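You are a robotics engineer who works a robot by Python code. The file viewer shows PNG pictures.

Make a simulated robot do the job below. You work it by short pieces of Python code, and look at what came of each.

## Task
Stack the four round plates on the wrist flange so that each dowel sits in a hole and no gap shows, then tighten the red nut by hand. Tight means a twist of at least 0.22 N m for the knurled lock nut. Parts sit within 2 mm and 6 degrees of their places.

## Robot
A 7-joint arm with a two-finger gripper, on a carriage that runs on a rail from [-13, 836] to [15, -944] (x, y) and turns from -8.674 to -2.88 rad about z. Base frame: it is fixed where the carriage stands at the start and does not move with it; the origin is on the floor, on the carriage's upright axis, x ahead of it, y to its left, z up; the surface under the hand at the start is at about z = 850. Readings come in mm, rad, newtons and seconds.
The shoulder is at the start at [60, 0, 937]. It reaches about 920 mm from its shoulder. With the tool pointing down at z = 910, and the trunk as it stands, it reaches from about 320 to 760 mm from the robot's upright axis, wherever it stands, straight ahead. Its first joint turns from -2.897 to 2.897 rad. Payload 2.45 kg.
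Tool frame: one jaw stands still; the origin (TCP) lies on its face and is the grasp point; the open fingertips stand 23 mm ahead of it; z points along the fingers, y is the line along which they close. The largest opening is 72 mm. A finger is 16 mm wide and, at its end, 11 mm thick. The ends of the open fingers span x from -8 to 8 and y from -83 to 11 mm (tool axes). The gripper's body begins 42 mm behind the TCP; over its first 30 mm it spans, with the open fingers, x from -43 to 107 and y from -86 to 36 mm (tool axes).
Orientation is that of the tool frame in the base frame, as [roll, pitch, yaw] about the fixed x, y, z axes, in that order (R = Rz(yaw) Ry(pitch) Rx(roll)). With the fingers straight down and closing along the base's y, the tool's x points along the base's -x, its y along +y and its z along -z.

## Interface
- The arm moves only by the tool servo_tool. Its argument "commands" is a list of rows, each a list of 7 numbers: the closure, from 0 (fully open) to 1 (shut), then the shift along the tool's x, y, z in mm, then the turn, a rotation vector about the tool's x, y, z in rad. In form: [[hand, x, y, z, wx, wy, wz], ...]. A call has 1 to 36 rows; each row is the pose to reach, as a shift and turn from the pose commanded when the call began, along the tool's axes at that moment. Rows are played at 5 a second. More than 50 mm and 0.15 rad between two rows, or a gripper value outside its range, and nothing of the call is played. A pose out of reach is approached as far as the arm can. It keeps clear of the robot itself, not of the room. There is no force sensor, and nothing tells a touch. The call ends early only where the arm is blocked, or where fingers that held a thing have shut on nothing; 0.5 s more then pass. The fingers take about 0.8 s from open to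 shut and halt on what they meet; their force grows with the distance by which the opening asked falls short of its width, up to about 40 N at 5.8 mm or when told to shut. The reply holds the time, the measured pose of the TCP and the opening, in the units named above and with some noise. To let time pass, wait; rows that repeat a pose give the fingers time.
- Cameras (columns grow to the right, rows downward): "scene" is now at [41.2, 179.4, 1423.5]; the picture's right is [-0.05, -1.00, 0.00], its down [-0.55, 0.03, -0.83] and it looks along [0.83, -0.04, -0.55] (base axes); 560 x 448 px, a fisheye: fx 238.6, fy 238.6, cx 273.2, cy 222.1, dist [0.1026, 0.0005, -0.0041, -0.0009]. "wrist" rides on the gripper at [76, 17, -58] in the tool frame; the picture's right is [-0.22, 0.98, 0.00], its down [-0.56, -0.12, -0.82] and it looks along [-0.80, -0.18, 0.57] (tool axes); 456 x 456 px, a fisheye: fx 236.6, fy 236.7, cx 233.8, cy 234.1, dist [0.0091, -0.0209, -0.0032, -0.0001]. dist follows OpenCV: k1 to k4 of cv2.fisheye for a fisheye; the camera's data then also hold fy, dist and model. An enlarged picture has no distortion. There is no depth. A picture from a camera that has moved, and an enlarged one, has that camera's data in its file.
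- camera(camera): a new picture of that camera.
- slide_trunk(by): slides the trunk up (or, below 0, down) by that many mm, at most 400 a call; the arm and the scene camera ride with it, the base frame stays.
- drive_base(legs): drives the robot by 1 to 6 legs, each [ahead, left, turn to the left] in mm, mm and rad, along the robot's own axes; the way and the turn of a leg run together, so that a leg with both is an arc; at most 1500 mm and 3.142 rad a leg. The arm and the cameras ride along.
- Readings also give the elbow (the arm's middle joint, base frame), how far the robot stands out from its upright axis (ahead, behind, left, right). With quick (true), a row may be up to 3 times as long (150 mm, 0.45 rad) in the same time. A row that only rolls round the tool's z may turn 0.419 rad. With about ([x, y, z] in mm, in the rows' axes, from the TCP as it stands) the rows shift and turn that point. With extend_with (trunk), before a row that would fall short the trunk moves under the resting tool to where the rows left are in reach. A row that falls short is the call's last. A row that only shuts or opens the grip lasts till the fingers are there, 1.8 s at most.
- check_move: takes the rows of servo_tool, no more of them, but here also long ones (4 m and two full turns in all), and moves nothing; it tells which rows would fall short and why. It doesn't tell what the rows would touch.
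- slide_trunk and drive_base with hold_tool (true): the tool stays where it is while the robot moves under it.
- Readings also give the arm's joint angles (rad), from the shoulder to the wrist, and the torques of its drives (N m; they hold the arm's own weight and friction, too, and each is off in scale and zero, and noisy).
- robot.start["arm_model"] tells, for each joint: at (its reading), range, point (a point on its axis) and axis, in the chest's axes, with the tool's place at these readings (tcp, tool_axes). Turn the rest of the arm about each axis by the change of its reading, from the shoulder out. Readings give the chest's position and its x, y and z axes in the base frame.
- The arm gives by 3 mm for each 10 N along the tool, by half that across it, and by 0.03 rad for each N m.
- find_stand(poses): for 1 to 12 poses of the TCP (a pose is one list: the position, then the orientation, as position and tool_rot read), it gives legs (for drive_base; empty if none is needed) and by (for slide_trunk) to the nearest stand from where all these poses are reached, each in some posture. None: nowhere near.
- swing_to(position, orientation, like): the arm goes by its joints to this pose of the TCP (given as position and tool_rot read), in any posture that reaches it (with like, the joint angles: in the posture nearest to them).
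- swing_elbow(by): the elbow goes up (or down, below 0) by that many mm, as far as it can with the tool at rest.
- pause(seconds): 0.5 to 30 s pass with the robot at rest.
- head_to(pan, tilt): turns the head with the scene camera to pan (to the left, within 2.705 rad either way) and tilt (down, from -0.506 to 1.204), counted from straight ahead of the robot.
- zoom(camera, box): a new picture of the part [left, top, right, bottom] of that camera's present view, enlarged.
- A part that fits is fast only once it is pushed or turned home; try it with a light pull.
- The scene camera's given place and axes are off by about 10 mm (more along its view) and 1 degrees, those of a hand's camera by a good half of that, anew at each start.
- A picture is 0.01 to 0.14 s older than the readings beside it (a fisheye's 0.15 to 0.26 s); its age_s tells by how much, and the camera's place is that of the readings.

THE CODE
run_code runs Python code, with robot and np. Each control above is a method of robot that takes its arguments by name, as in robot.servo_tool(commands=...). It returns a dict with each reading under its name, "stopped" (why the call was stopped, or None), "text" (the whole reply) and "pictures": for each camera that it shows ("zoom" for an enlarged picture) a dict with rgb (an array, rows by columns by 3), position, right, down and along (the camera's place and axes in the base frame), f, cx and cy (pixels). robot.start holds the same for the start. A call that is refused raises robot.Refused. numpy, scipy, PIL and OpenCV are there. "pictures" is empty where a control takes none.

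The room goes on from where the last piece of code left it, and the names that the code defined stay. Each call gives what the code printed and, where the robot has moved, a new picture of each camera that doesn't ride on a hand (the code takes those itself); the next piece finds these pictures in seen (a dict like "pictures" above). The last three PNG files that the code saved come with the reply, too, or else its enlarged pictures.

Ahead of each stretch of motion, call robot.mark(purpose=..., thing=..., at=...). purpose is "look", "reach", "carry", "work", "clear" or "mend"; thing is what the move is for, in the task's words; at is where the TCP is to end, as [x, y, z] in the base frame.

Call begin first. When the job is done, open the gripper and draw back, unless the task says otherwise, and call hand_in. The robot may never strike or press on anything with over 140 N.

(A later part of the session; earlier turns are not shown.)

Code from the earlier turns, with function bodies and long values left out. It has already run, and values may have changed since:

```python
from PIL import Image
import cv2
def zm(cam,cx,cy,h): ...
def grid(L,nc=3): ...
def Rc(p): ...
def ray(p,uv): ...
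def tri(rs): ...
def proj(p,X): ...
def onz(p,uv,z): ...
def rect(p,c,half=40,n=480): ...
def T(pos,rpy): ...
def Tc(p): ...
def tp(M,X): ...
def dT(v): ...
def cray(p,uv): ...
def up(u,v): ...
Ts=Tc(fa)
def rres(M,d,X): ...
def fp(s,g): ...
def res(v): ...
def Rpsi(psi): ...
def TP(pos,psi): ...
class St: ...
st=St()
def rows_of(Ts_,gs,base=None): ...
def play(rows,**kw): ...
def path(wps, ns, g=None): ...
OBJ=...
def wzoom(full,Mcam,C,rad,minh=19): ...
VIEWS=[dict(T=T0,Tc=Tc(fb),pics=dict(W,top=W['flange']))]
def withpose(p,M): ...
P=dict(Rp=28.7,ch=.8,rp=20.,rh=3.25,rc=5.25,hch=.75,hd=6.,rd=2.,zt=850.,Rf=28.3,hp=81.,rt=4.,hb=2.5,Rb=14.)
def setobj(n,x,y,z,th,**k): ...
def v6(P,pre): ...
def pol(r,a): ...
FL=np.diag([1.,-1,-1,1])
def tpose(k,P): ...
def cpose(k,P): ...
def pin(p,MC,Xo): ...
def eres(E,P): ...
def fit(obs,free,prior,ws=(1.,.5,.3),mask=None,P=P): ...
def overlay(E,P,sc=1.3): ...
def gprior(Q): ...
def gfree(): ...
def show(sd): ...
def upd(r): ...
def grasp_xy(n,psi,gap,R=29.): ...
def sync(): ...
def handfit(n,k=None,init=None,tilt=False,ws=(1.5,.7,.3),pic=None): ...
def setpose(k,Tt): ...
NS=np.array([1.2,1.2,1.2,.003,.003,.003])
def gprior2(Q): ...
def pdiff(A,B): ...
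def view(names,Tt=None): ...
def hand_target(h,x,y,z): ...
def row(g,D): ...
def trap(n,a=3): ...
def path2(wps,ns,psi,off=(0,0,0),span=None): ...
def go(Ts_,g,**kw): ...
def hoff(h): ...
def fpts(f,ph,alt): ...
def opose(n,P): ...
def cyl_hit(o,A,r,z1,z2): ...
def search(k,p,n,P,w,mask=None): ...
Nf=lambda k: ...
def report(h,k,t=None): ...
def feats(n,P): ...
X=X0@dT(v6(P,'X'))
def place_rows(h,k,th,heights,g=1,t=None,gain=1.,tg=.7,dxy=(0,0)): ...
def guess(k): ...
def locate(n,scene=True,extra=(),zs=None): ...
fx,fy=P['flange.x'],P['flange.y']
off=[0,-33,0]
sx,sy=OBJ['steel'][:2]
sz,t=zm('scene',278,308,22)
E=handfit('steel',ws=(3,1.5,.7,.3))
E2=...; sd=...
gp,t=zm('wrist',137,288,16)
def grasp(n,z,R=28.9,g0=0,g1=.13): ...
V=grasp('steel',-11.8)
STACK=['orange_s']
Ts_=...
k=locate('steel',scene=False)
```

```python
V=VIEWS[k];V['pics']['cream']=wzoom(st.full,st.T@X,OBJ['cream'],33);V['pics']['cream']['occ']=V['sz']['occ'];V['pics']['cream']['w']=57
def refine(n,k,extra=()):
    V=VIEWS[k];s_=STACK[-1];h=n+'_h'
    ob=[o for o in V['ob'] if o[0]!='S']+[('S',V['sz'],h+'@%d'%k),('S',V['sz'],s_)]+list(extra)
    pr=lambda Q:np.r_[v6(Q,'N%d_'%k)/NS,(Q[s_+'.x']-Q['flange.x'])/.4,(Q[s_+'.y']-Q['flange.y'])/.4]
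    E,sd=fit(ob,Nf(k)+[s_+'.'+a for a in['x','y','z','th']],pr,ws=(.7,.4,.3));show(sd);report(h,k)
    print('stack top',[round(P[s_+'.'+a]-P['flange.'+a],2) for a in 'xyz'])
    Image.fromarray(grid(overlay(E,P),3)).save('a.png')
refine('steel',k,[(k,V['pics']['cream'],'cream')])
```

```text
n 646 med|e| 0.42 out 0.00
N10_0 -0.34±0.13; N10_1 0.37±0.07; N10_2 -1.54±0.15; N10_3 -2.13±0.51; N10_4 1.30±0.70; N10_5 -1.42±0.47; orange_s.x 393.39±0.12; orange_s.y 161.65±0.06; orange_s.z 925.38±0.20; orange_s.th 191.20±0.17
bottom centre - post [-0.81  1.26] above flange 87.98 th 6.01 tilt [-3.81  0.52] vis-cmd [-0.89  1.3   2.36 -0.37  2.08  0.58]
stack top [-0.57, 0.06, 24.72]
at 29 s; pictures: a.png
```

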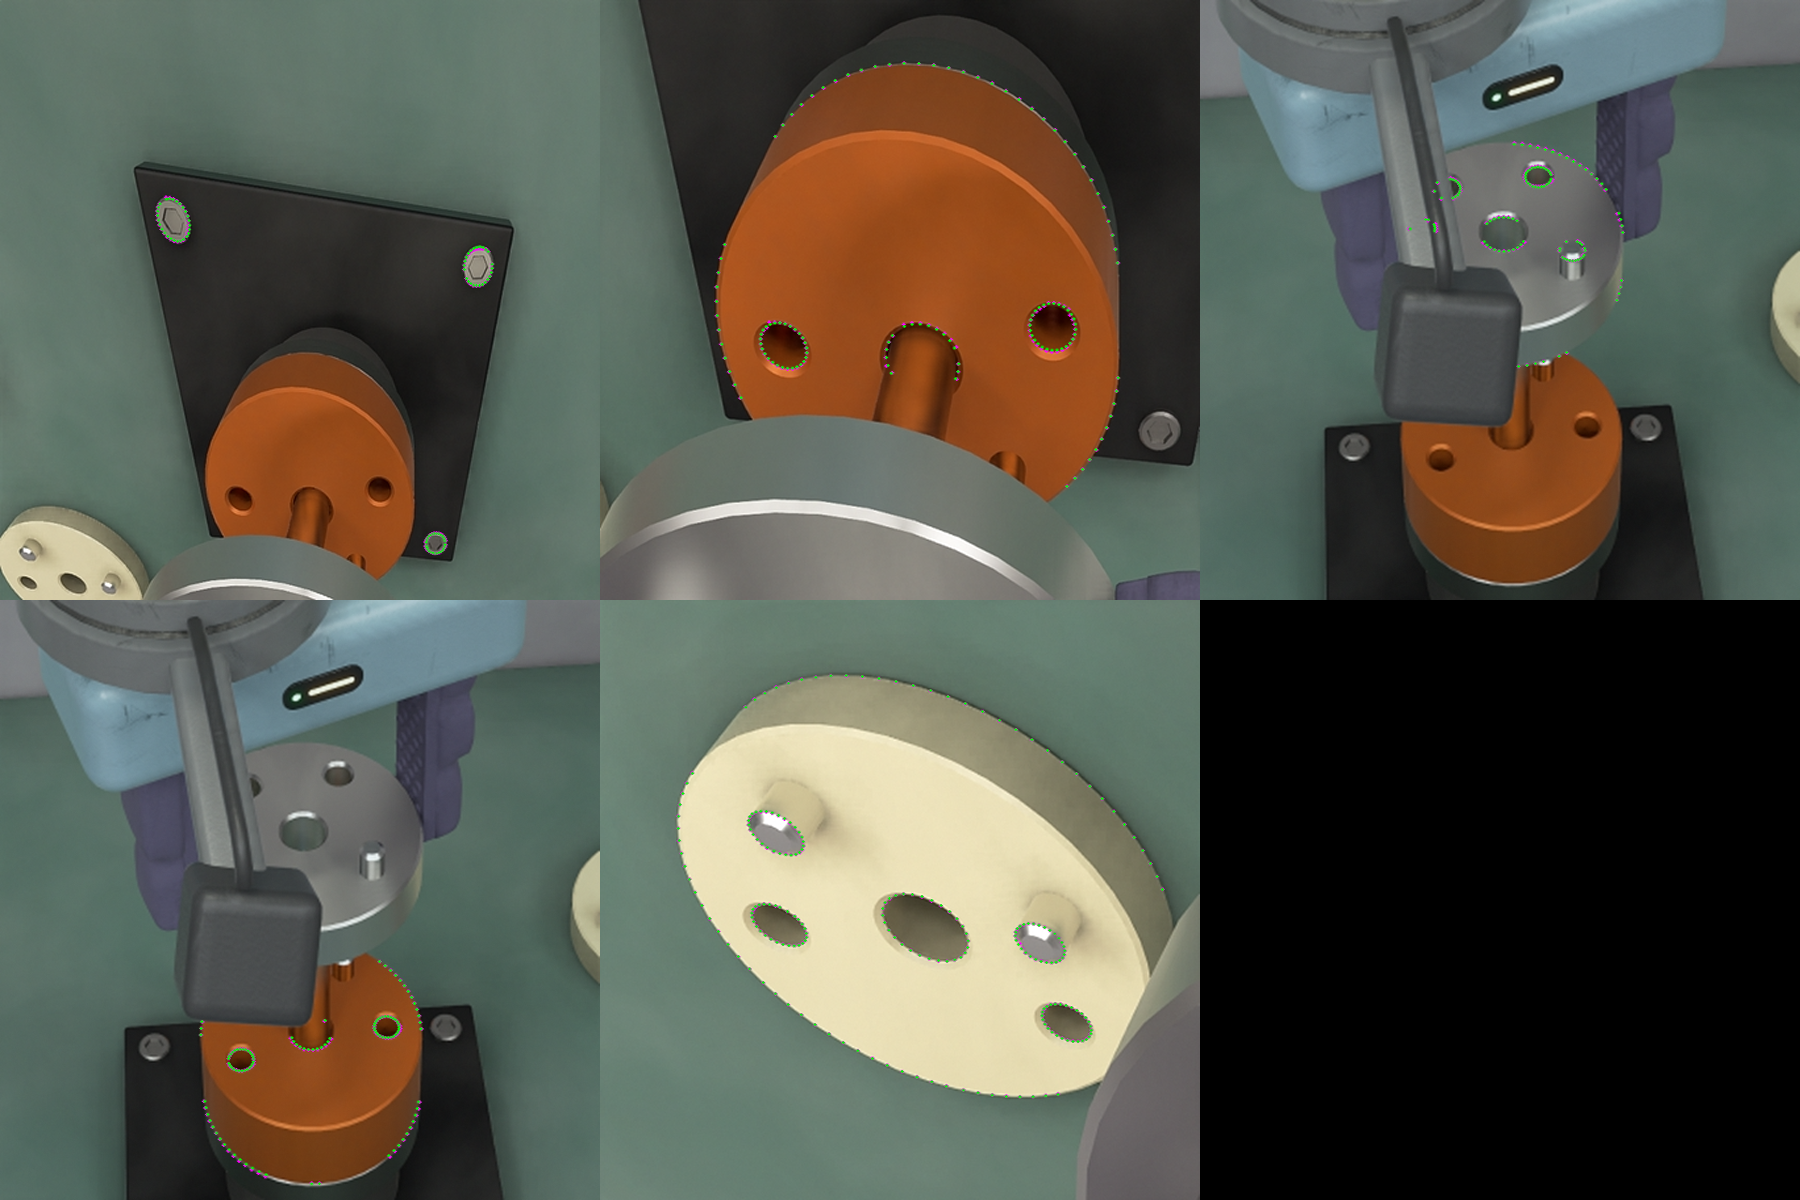

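```python
th=P['orange_s.th']+175
rows=place_rows('steel_h',k,th,[86.5,84.5,82.5,80.5,78.5,76.5],gain=.85,dxy=(-.25,0),tg=.5);print(np.array(rows)[-1])
r=play(rows);k=locate('steel',scene=False);refine('steel',k)
```

```text
[ 1.   -0.06 -1.2  11.45 -0.    0.   -0.  ]
t 30.4 pos [ 386.08  188.26 1001.79] read [386.2, 188.5, 1000.3] cmd [ 385.76  188.05 1000.9 ] psi 200.14 tilt [-1.88  2.14] cmdtilt [-1.91  0.24] w 56.7 stopped None
  q [-0.646, 0.126, -0.134, 2.051, -0.286, 1.131, -0.155] tau [1.08, -11.92, -3.04, -8.72, -0.26, 0.13, 0.03]
view 11 ['steel_h', 'flange']
n 170 med|e| 0.26 out 0.02
pred [  1.26  28.9  -11.94] tilt 2.1562500844814556 5.484032756380695
steel_h.x 1.27±0.06; steel_h.y 28.89±0.05; steel_h.z -11.94±0.07; steel_h.th 165.98±0.14; steel_h.rx 1.90±2.37; steel_h.ry 5.44±2.15
n 81 med|e| 0.57 out 0.00
bottom centre - post [ 0.45 -0.63] above flange 75.65 th 6.09 tilt [-4.48 -2.85] vis-cmd [-0.14  0.4   1.56  2.51 -0.62 -1.26]
n 192 med|e| 0.64 out 0.01
N11_0 0.26±0.17; N11_1 0.38±0.15; N11_2 -0.95±0.16; N11_3 -0.22±1.50; N11_4 0.32±1.43; N11_5 0.39±1.40
bottom centre - post [ 0.52 -0.57] above flange 75.93 th 6.09 tilt [-3.51 -2.32] vis-cmd [-0.05  0.47  1.84  1.99  0.35 -1.27]
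n 407 med|e| 0.66 out 0.00
N11_0 0.21±0.21; N11_1 0.05±0.13; N11_2 -0.87±0.23; N11_3 -1.86±1.05; N11_4 0.72±1.23; N11_5 0.92±1.42; orange_s.x 393.50±0.15; orange_s.y 161.44±0.06; orange_s.z 925.09±0.26; orange_s.th 191.12±0.19
bottom centre - post [ 0.64 -0.84] above flange 75.80 th 6.06 tilt [-2.57 -3.72] vis-cmd [ 0.11  0.18  1.75  3.38  1.29 -1.8 ]
stack top [-0.46, -0.15, 24.43]
at 30 s; pictures: scene, a.png
```

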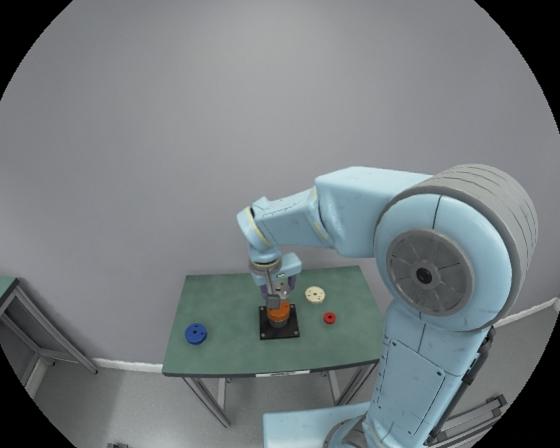

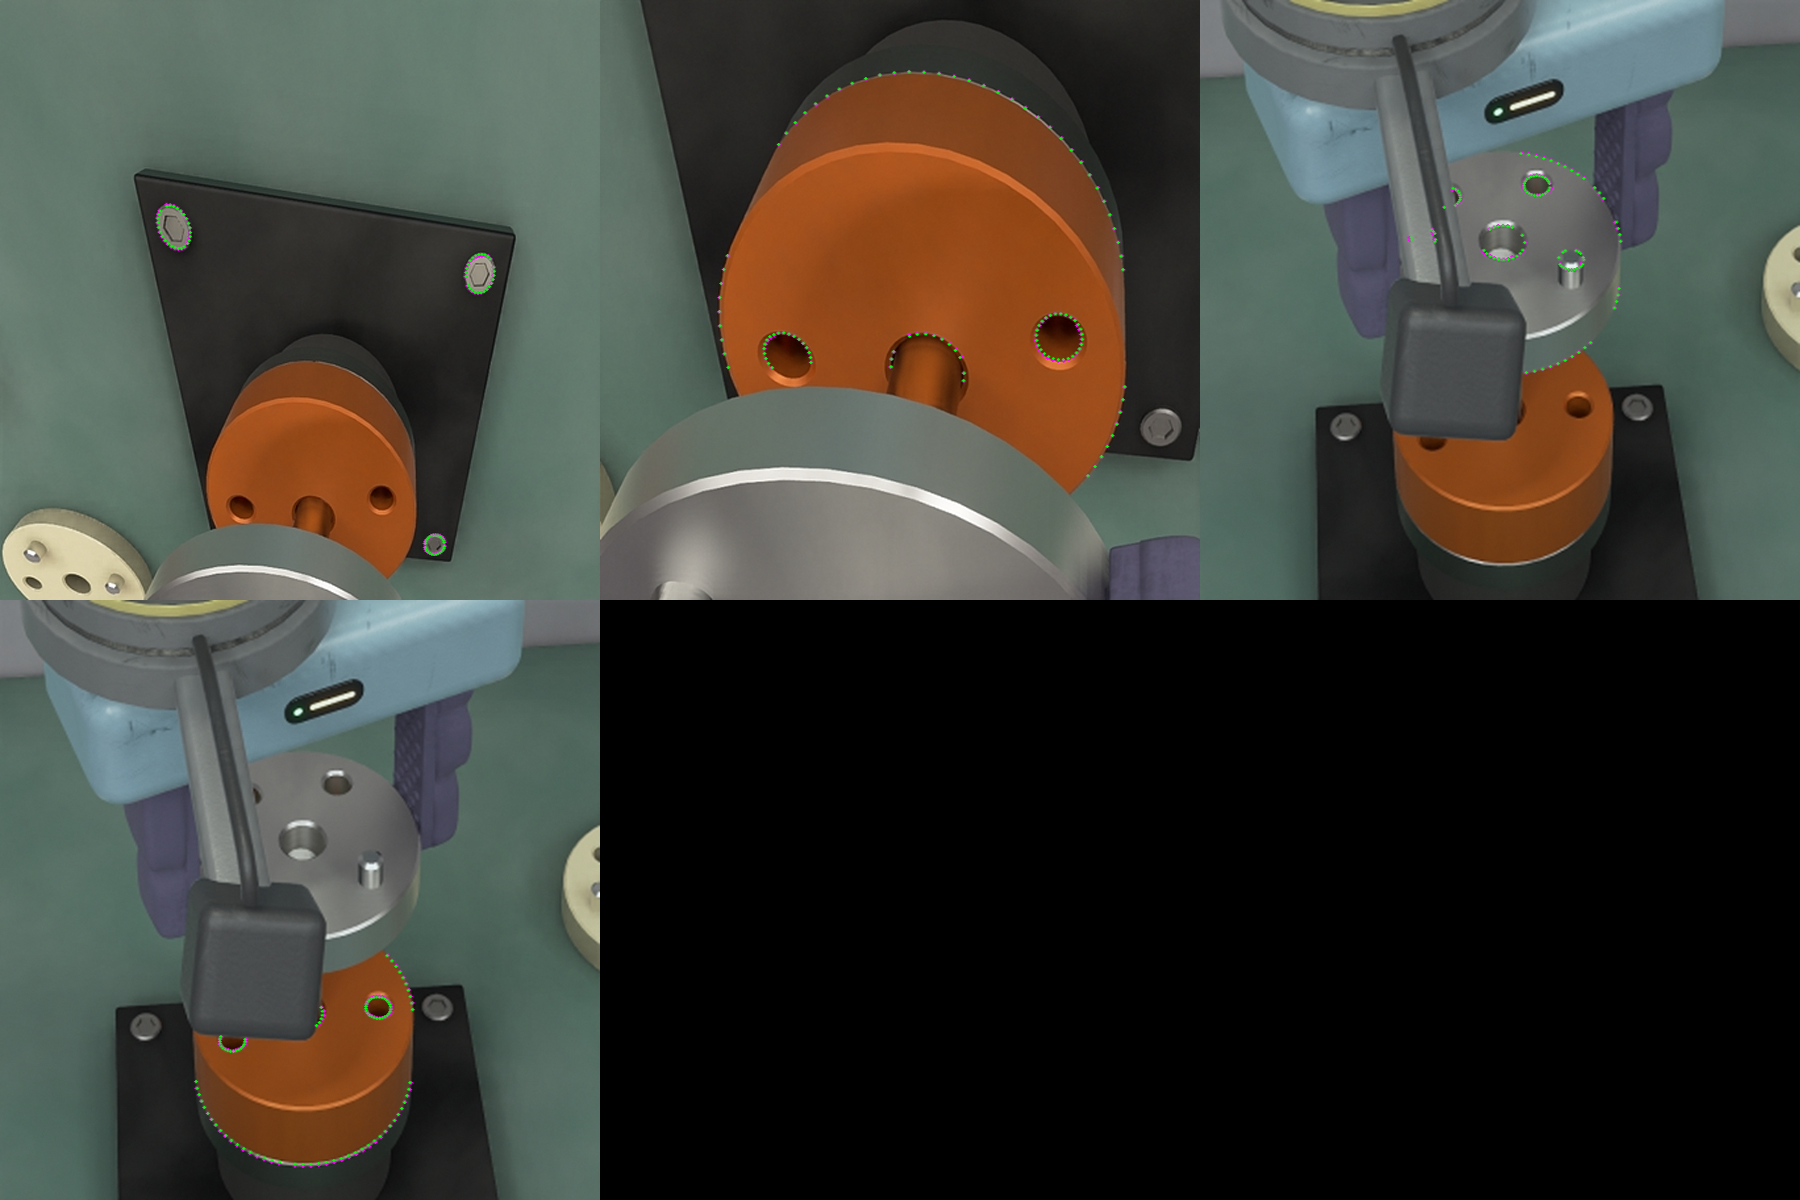

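```python
print(pdiff(Tc(VIEWS[k]['sz']),Ts),pdiff(Tc(VIEWS[k-1]['sz']),Ts))
rows=place_rows('steel_h',k,th,[72,64,53,43,36.5,33,30,27.5,25,23.3,22.3],gain=.6,dxy=(-.2,0),tg=.3);print(np.array(rows)[-1])
r=play(rows);k=locate('steel',scene=True)
```

```text
[ 0.    0.3  -0.5  -0.25  0.05  0.04] [ 0.   0.  -0.4  0.   0.   0. ]
[ 1.    0.25  0.43 53.53  0.    0.   -0.  ]
t 32.9 pos [385.57 188.07 951.57] read [386.3, 189.1, 950.2] cmd [385.28 188.37 947.38] psi 200.60 tilt [-0.56  0.43] cmdtilt [-2.67 -0.89] w 56.7 stopped None
  q [-0.635, 0.195, -0.126, 2.138, -0.216, 0.944, -0.119] tau [0.73, -8.97, -3.08, -5.98, -0.29, 0.05, -0.01]
view 12 ['steel_h', 'flange']
n 171 med|e| 0.28 out 0.01
pred [  1.27  28.89 -11.94] tilt 1.8956695112451811 5.441437358276295
steel_h.x 1.20±0.06; steel_h.y 28.91±0.05; steel_h.z -11.95±0.07; steel_h.th 165.97±0.15; steel_h.rx 1.96±2.17; steel_h.ry 0.26±1.91
n 146 med|e| 0.51 out 0.00
bottom centre - post [ 0.16 -0.41] above flange 24.01 th 6.53 tilt [-0.19  0.28] vis-cmd [-0.18  0.29  3.42  2.36 -1.93  4.09]
n 172 med|e| 0.71 out 0.01
N12_0 0.00±0.20; N12_1 0.49±0.12; N12_2 0.89±0.27; N12_3 -1.97±1.73; N12_4 1.17±2.10; N12_5 1.47±1.70
bottom centre - post [ 0.39 -0.54] above flange 23.86 th 6.49 tilt [ 1.42 -0.12] vis-cmd [ 0.12  0.16  3.3   2.76 -0.33  3.3 ]
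at 33 s; pictures: scene, a.png
```

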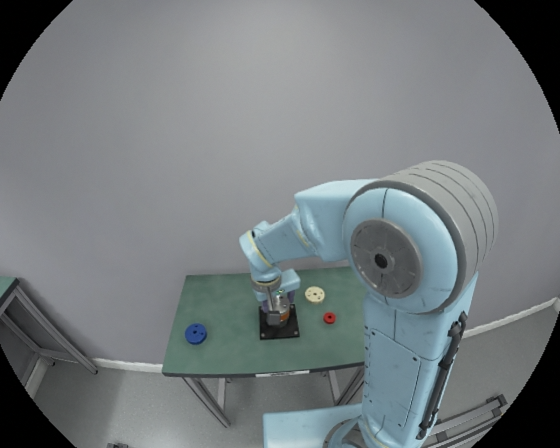

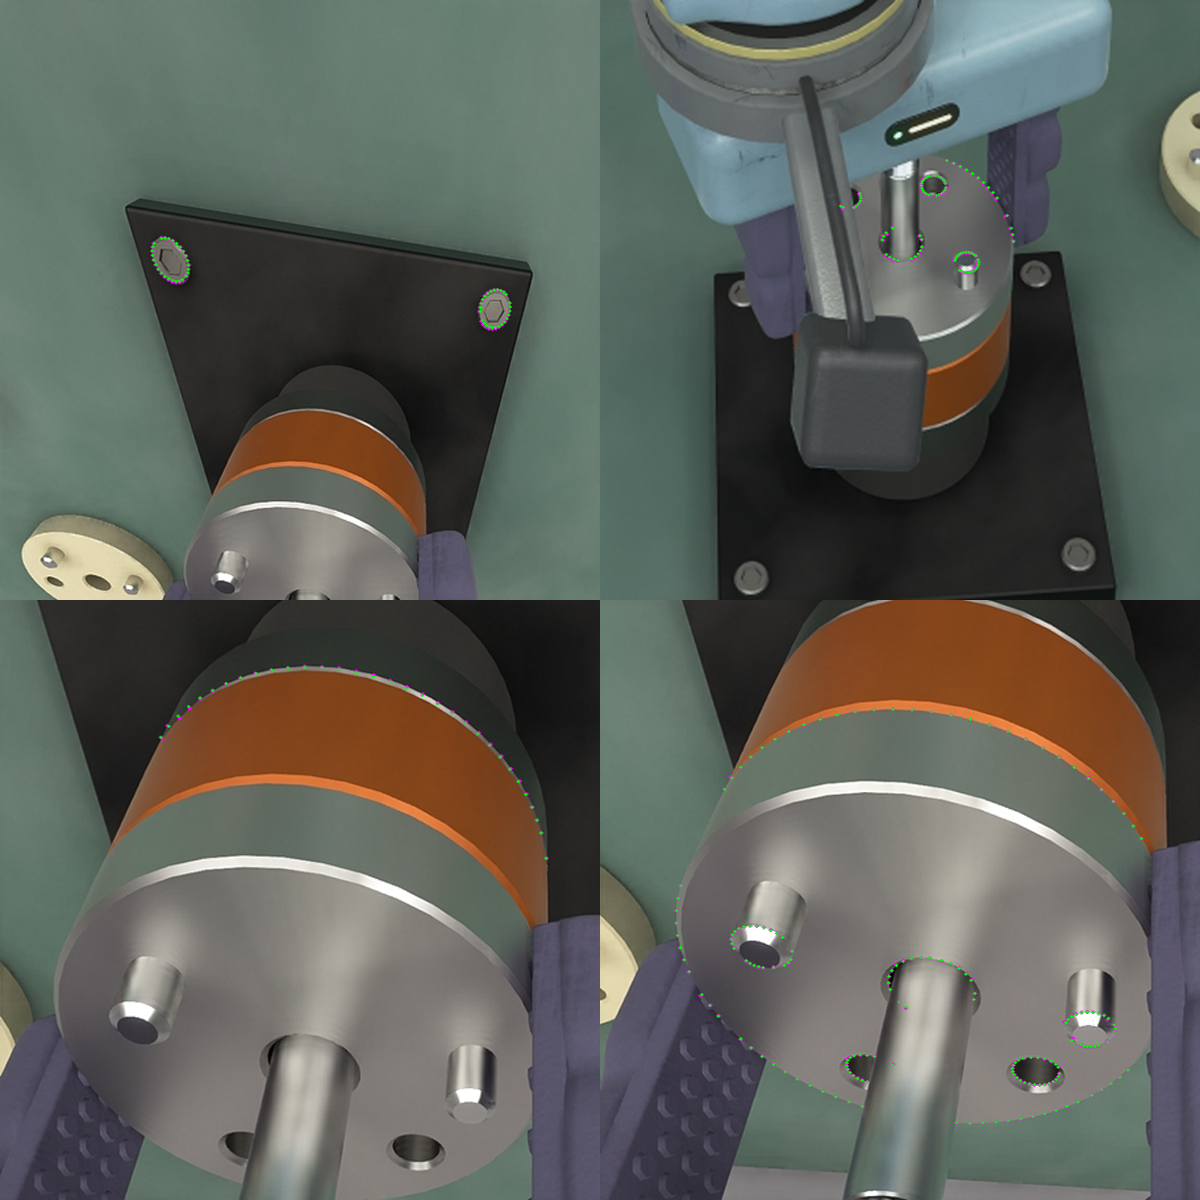

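```python
M=opose('steel_h@%d'%k,P);setobj('steel_s',fx+.1,fy-.3,P['flange.z']+38.2,6.5);STACK=['orange_s','steel_s']
P['orange_s.z']=P['flange.z']+24.1
cx_,cy_=OBJ['cream'][:2]
robot.mark(purpose='clear',thing='steel plate',at=[384,193,1015])
Ts_=path2([[fx,fy,957],[fx+1,fy-1,998],[fx+20,fy-28,1025],[cx_-16,cy_+22,990],[cx_,cy_,897]],[2,3,3,4,6],290,off,span=(4,17))
r=play([row(0,np.eye(4))])
robot.mark(purpose='reach',thing='cream plate',at=[*map(float,grasp_xy('cream',290,0)),876.5])
r=go(Ts_,0)
V=view(['cream','flange','nut'])
E=handfit('cream',ws=(3,1.5,.7,.3));Image.fromarray(overlay(E,P)[0]).save('a.png')
```

```text
max step 27.6 142.0
t 33.7 pos [383.48 189.6  948.5 ] read [386.1, 188.6, 947.6] cmd [385.28 188.37 947.38] psi 200.57 tilt [-0.63  3.57] cmdtilt [-2.67 -0.89] w 71.9 stopped None
  q [-0.635, 0.199, -0.126, 2.143, -0.209, 0.934, -0.12] tau [1.21, -11.91, -3.57, -7.44, -0.35, -0.02, -0.03]
t 37.8 pos [446.66  34.49 897.99] read [446.1, 36.1, 896.2] cmd [444.61  35.33 897.  ] psi 289.64 tilt [-2.97 -3.28] cmdtilt [-0.  0.] w 71.9 stopped None
  q [-0.239, 0.316, -0.171, 2.176, -0.115, 0.764, -2.103] tau [-0.82, -15.35, -2.46, -7.93, 0.3, -0.12, -0.02]
view 13 ['cream', 'flange', 'nut']
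n 210 med|e| 0.28 out 0.01
pred [ -1.76  31.48 -34.11] tilt 3.8945451235498294 2.090573271116988
cream_h.x -0.19±0.06; cream_h.y 32.31±0.05; cream_h.z -33.28±0.09; cream_h.th 51.30±0.10; cream_h.rx 3.55±2.27; cream_h.ry 0.33±2.36
at 38 s; pictures: scene, w.png, a.png
```

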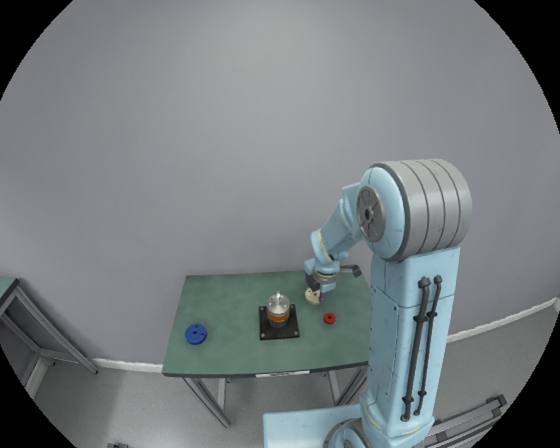

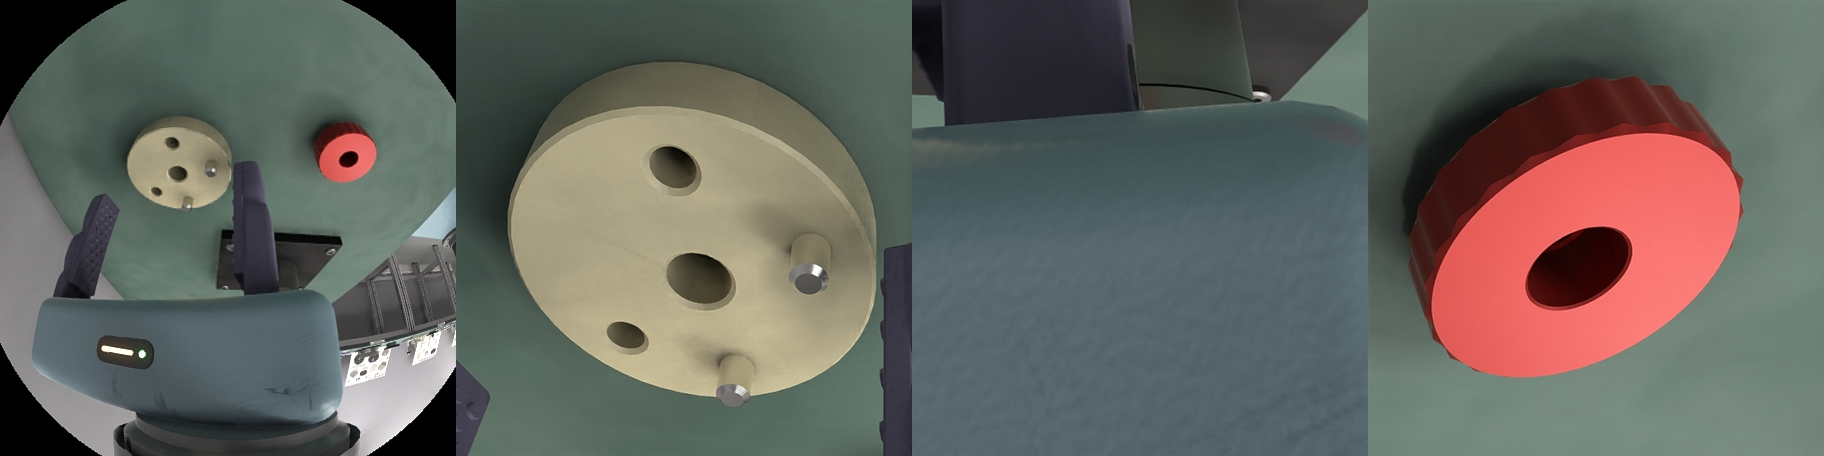

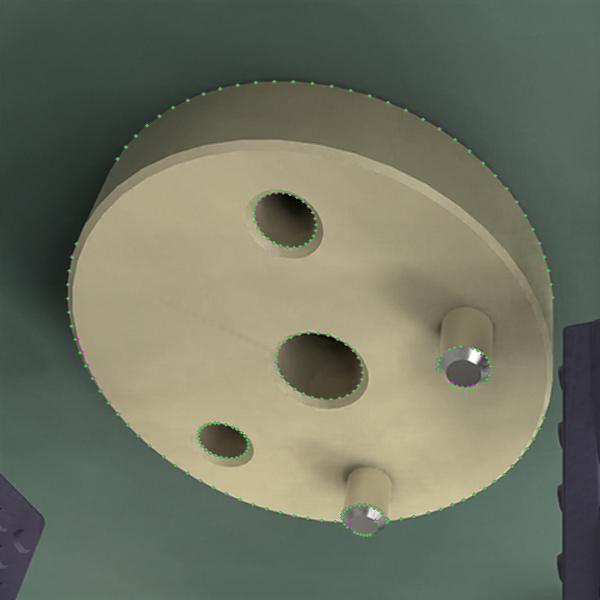

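```python
setpose(13,opose('cream',P)@np.linalg.inv(opose('cream_h',P))@FL)
V=grasp('cream',-12.8)
V['pics']['nut']=wzoom(st.full,st.T@X,[389.3,21.2,862],24)
setpose(14,opose('cream',P)@np.linalg.inv(opose('cream_h',P))@FL)
sz,t=zm('scene',278,308,22)
Image.fromarray(np.hstack([cv2.resize(V['pics']['nut']['rgb'],(560,560),interpolation=cv2.INTER_CUBIC),sz['rgb']])).save('z.png')
```

```text
t 40.2 pos [446.57  35.44 877.84] read [446.9, 36.5, 876.4] cmd [447.53  36.55 876.42] psi 290.21 tilt [ 5.32 -4.14] cmdtilt [3.22 1.52] w 56.4 stopped None
  q [-0.227, 0.356, -0.157, 2.196, -0.084, 0.686, -2.098] tau [0.21, -15.52, -2.34, -8.14, 0.22, -0.14, -0.04]
view 14 ['cream_h']
n 201 med|e| 0.27 out 0.00
pred [  0.   28.9 -13.3] tilt -0.0 0.0
cream_h.x -0.39±0.07; cream_h.y 28.69±0.05; cream_h.z -13.30±0.08; cream_h.th 50.93±0.11; cream_h.rx -5.50±2.10; cream_h.ry 4.73±2.07
at 40 s; pictures: scene, w.png, a.png, z.png
```

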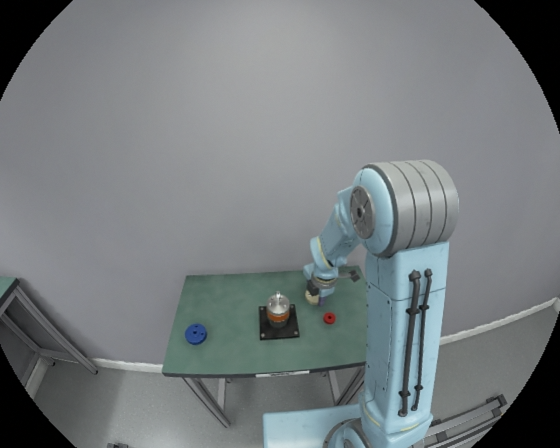

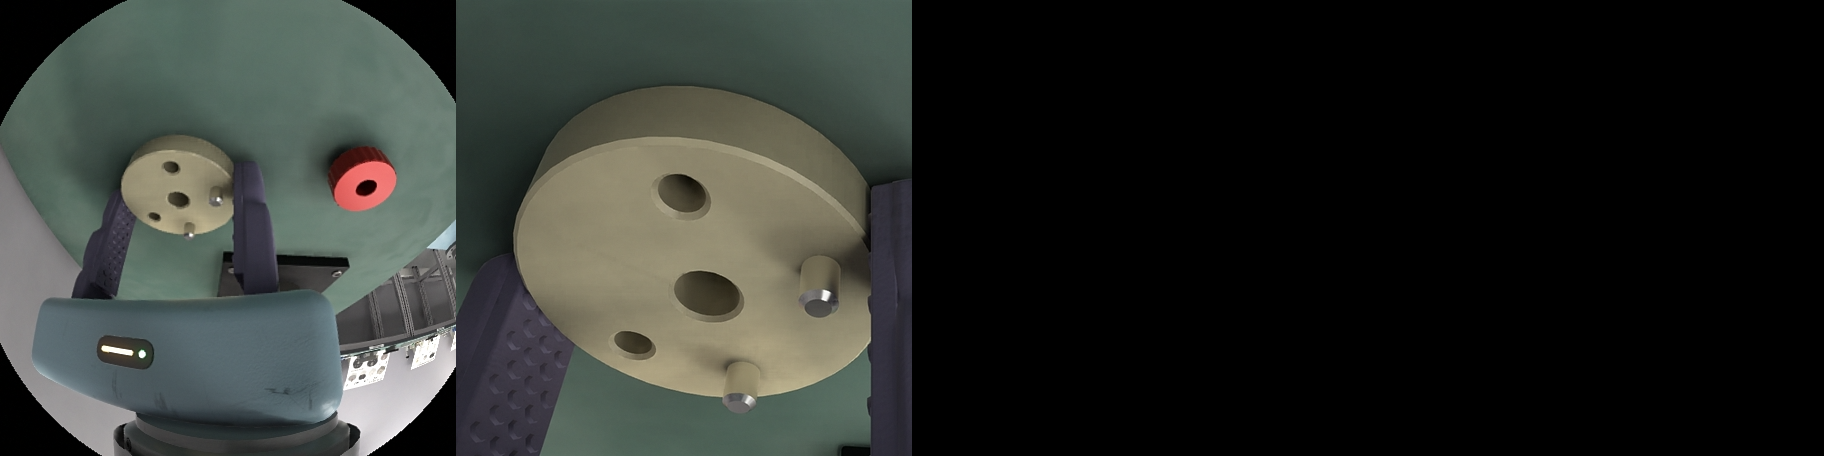

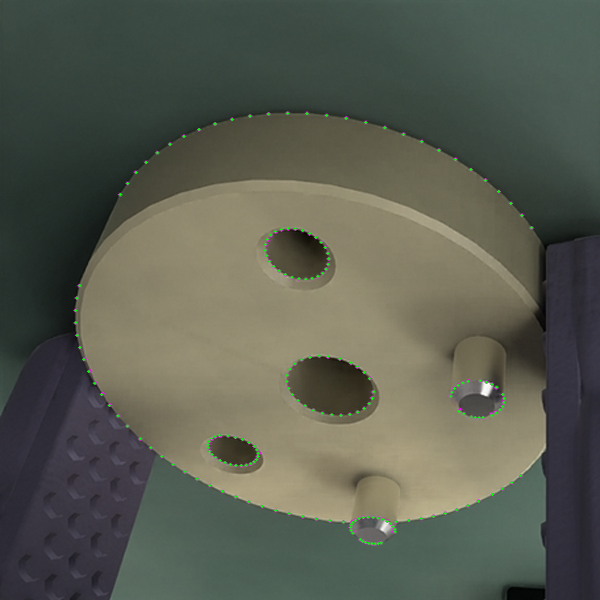

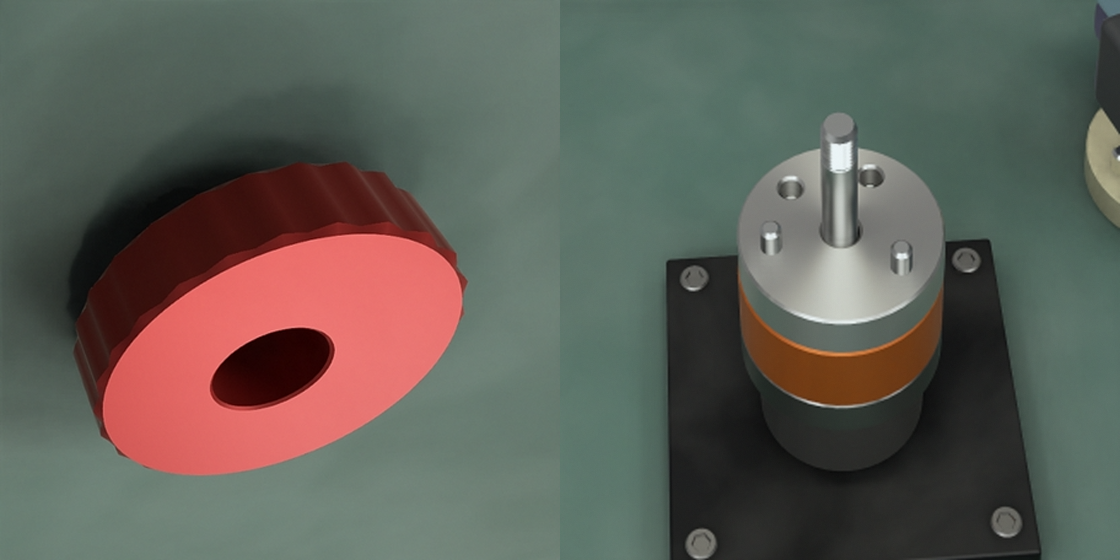

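```python
E2,sd=fit([('S',sz,'steel_s')],['steel_s.'+a for a in ['x','y','th']],lambda Q:np.zeros(1));show(sd)
th=P['steel_s.th']+160
Ts_=path2([[cx_-2,cy_+3,940],[437,101,1016],[fx+2.5,fy-3.5,1013],[fx,fy,999.5]],[6,7,8,4],th-P['cream_h.th'],hoff('cream_h'),span=(1,24))
robot.mark(purpose='carry',thing='cream plate',at=[float(Ts_[-1][0,3]),float(Ts_[-1][1,3]),965])
r=go(Ts_,1);k=locate('cream',scene=True);refine('cream',k)
```

```text
n 189 med|e| 0.49 out 0.00
steel_s.x 393.37±0.07; steel_s.y 161.33±0.07; steel_s.th 6.43±0.30
max step 18.4 145.0
t 45.7 pos [ 418.57  173.55 1013.3 ] read [418.9, 172.1, 1011.8] cmd [ 419.69  174.29 1012.8 ] psi 115.53 tilt [0.57 2.91] cmdtilt [-0. -0.] w 56.4 stopped None
  q [-0.86, 0.178, -0.469, 1.965, -0.232, 1.197, 1.141] tau [-0.26, -12.61, -2.67, -9.5, 0.3, 0.16, -0.04]
view 15 ['cream_h', 'flange']
n 205 med|e| 0.27 out 0.00
pred [ -0.39  28.69 -13.3 ] tilt -5.503304560602941 4.733928336635511
cream_h.x -0.42±0.07; cream_h.y 28.69±0.05; cream_h.z -13.31±0.08; cream_h.th 50.91±0.11; cream_h.rx -5.07±2.04; cream_h.ry 4.33±2.05
n 160 med|e| 0.34 out 0.00
bottom centre - post [-0.99 -1.23] above flange 85.54 th 166.35 tilt [-8.51 -2.32] vis-cmd [-1.12 -1.3  -0.14  4.05 -2.07 -0.85]
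n 256 med|e| 0.72 out 0.03
N15_0 -0.30±0.10; N15_1 -0.61±0.09; N15_2 0.19±0.13; N15_3 -3.84±1.12; N15_4 0.37±0.88; N15_5 2.25±1.47
bottom centre - post [-1.37 -1.16] above flange 85.93 th 166.31 tilt [-10.31  -3.16] vis-cmd [-1.54 -1.27  0.31  4.89 -3.87 -1.61]
n 293 med|e| 0.53 out 0.02
N15_0 -0.51±0.13; N15_1 -0.17±0.20; N15_2 0.76±0.27; N15_3 -1.16±1.62; N15_4 0.32±0.86; N15_5 2.00±1.56; steel_s.x 393.92±0.14; steel_s.y 161.17±0.08; steel_s.z 938.47±0.24; steel_s.th 6.80±0.21
bottom centre - post [-0.94 -1.19] above flange 85.44 th 166.32 tilt [-7.92 -1.96] vis-cmd [-1.06 -1.27 -0.25  3.69 -1.48 -1.36]
stack top [-0.04, -0.42, 37.81]
at 46 s; pictures: scene, a.png
```

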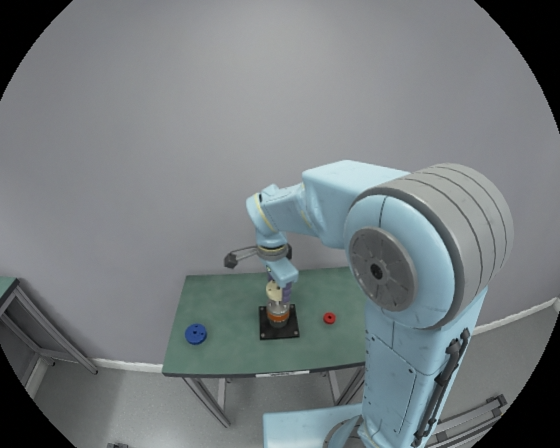

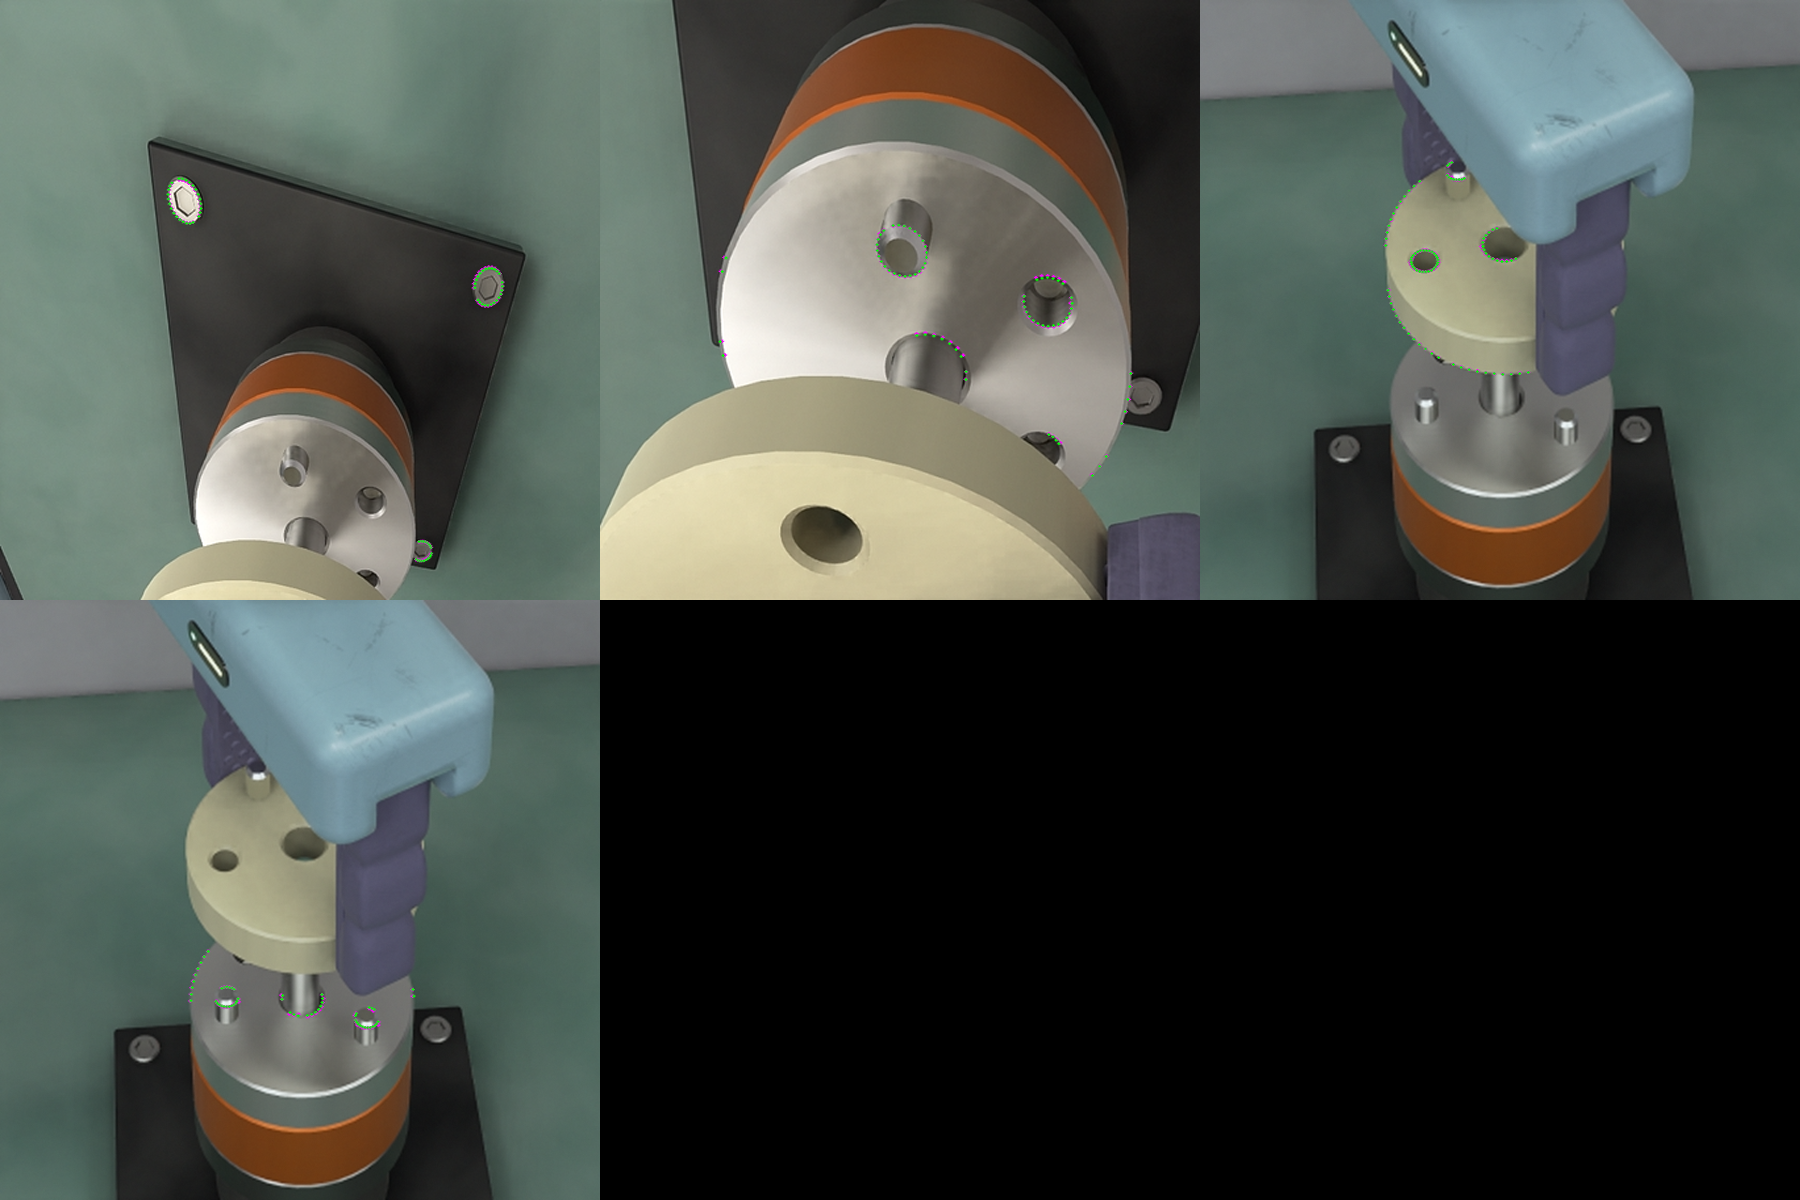

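```python
th=166.6
rows=place_rows('cream_h',k,th,[85,84,82.5,80.5,78.5,76.5],gain=.6,dxy=(0,-.1),tg=.5);print(np.array(rows)[-1])
r=play(rows);k=locate('cream',scene=True)
```

```text
[ 1.    0.44  0.87  9.06  0.    0.   -0.  ]
t 47.2 pos [ 419.97  175.17 1005.68] read [421.6, 175.1, 1003.9] cmd [ 420.29  175.07 1003.74] psi 115.55 tilt [-1.66  1.31] cmdtilt [-3.97 -1.02] w 56.4 stopped None
  q [-0.855, 0.194, -0.466, 1.972, -0.215, 1.175, 1.141] tau [0.28, -12.41, -3.05, -10.57, 0.07, -0.22, -0.11]
view 16 ['cream_h', 'flange']
n 204 med|e| 0.27 out 0.00
pred [ -0.42  28.69 -13.31] tilt -5.071929157428046 4.3283464533664855
cream_h.x -0.43±0.07; cream_h.y 28.70±0.05; cream_h.z -13.32±0.08; cream_h.th 50.91±0.11; cream_h.rx -4.94±2.06; cream_h.ry 4.26±2.06
n 162 med|e| 0.33 out 0.00
bottom centre - post [0.37 0.49] above flange 78.64 th 166.40 tilt [-5.71 -0.94] vis-cmd [-0.3  -0.3   1.94  3.67 -3.37 -4.92]
n 217 med|e| 0.36 out 0.03
N16_0 -0.29±0.09; N16_1 -0.24±0.08; N16_2 -0.10±0.12; N16_3 -2.03±1.10; N16_4 0.70±0.84; N16_5 0.59±1.48
bottom centre - post [0.28 0.51] above flange 78.72 th 166.42 tilt [-6.17 -1.1 ] vis-cmd [-0.41 -0.27  2.04  3.82 -3.83 -4.45]
at 47 s; pictures: scene, a.png
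```

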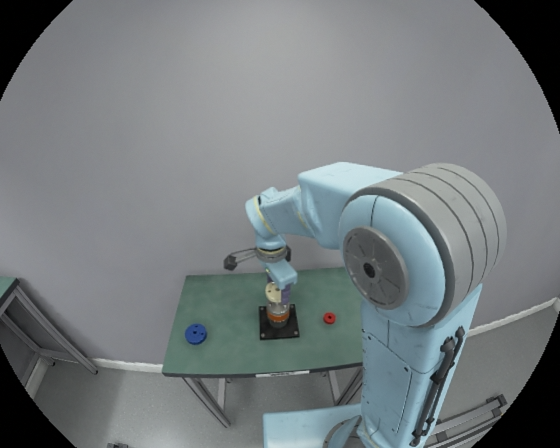

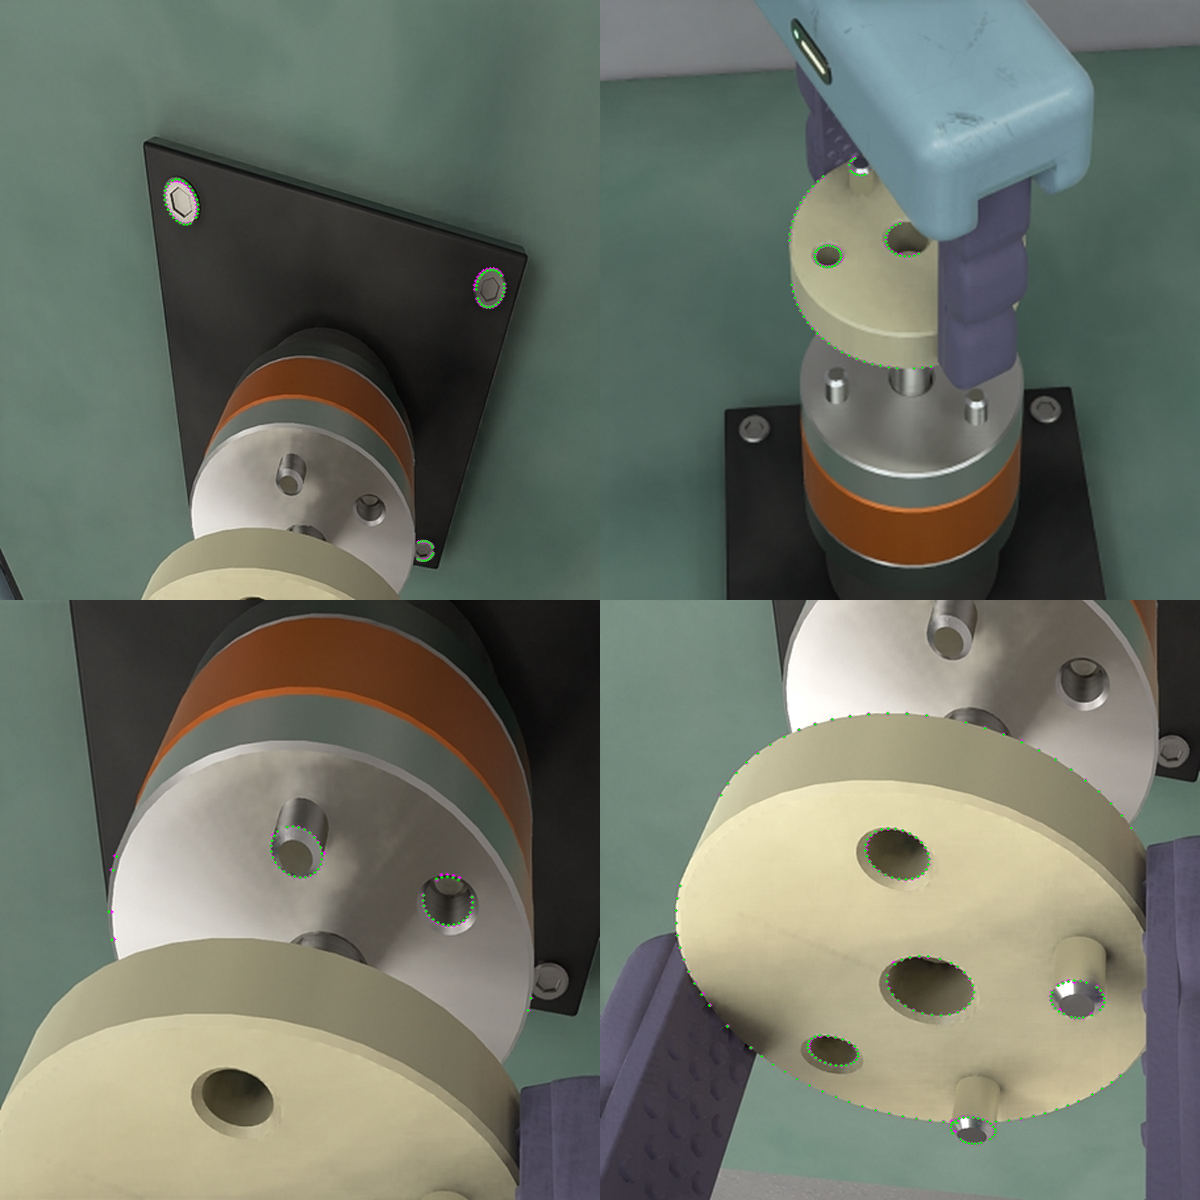

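```python
rows=place_rows('cream_h',k,th,[75,68,59,52,47.5,44.5,42,39.5,37.7,36.6],gain=.4,dxy=(0,-.1),tg=.5);print(np.array(rows)[-1])
r=play(rows);k=locate('cream',scene=True)
```

```text
[ 1.   -0.22 -0.17 42.2   0.    0.   -0.  ]
t 49.4 pos [419.82 174.8  965.52] read [420.4, 175.0, 964.5] cmd [420.06 174.75 961.54] psi 115.82 tilt [-7.1   2.18] cmdtilt [-7.05 -1.6 ] w 56.4 stopped None
  q [-0.833, 0.248, -0.454, 2.04, -0.133, 1.038, 1.141] tau [1.66, -10.99, -3.94, -8.34, -0.27, -0.45, -0.13]
view 17 ['cream_h', 'flange']
n 171 med|e| 0.28 out 0.02
pred [ -0.43  28.7  -13.32] tilt -4.942121297193756 4.263622981182676
cream_h.x -0.43±0.08; cream_h.y 28.72±0.06; cream_h.z -13.32±0.09; cream_h.th 50.90±0.11; cream_h.rx -4.94±2.11; cream_h.ry 5.25±2.23
SCENE CAM MOVED [  40.7  179.5 1424. ]
n 127 med|e| 0.59 out 0.00
bottom centre - post [-0.   -0.06] above flange 38.06 th 166.60 tilt [-0.43 -0.98] vis-cmd [-0.33 -0.43  3.44  5.14 -0.75 -4.14]
n 127 med|e| 0.59 out 0.00
N17_0 -0.39±0.15; N17_1 -0.29±0.20; N17_2 0.55±0.30; N17_3 -1.33±2.26; N17_4 0.90±1.46; N17_5 1.99±1.82
bottom centre - post [-0.   -0.06] above flange 38.06 th 166.60 tilt [-0.43 -0.98] vis-cmd [-0.33 -0.43  3.44  5.14 -0.75 -4.14]
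at 49 s; pictures: scene, a.png
```

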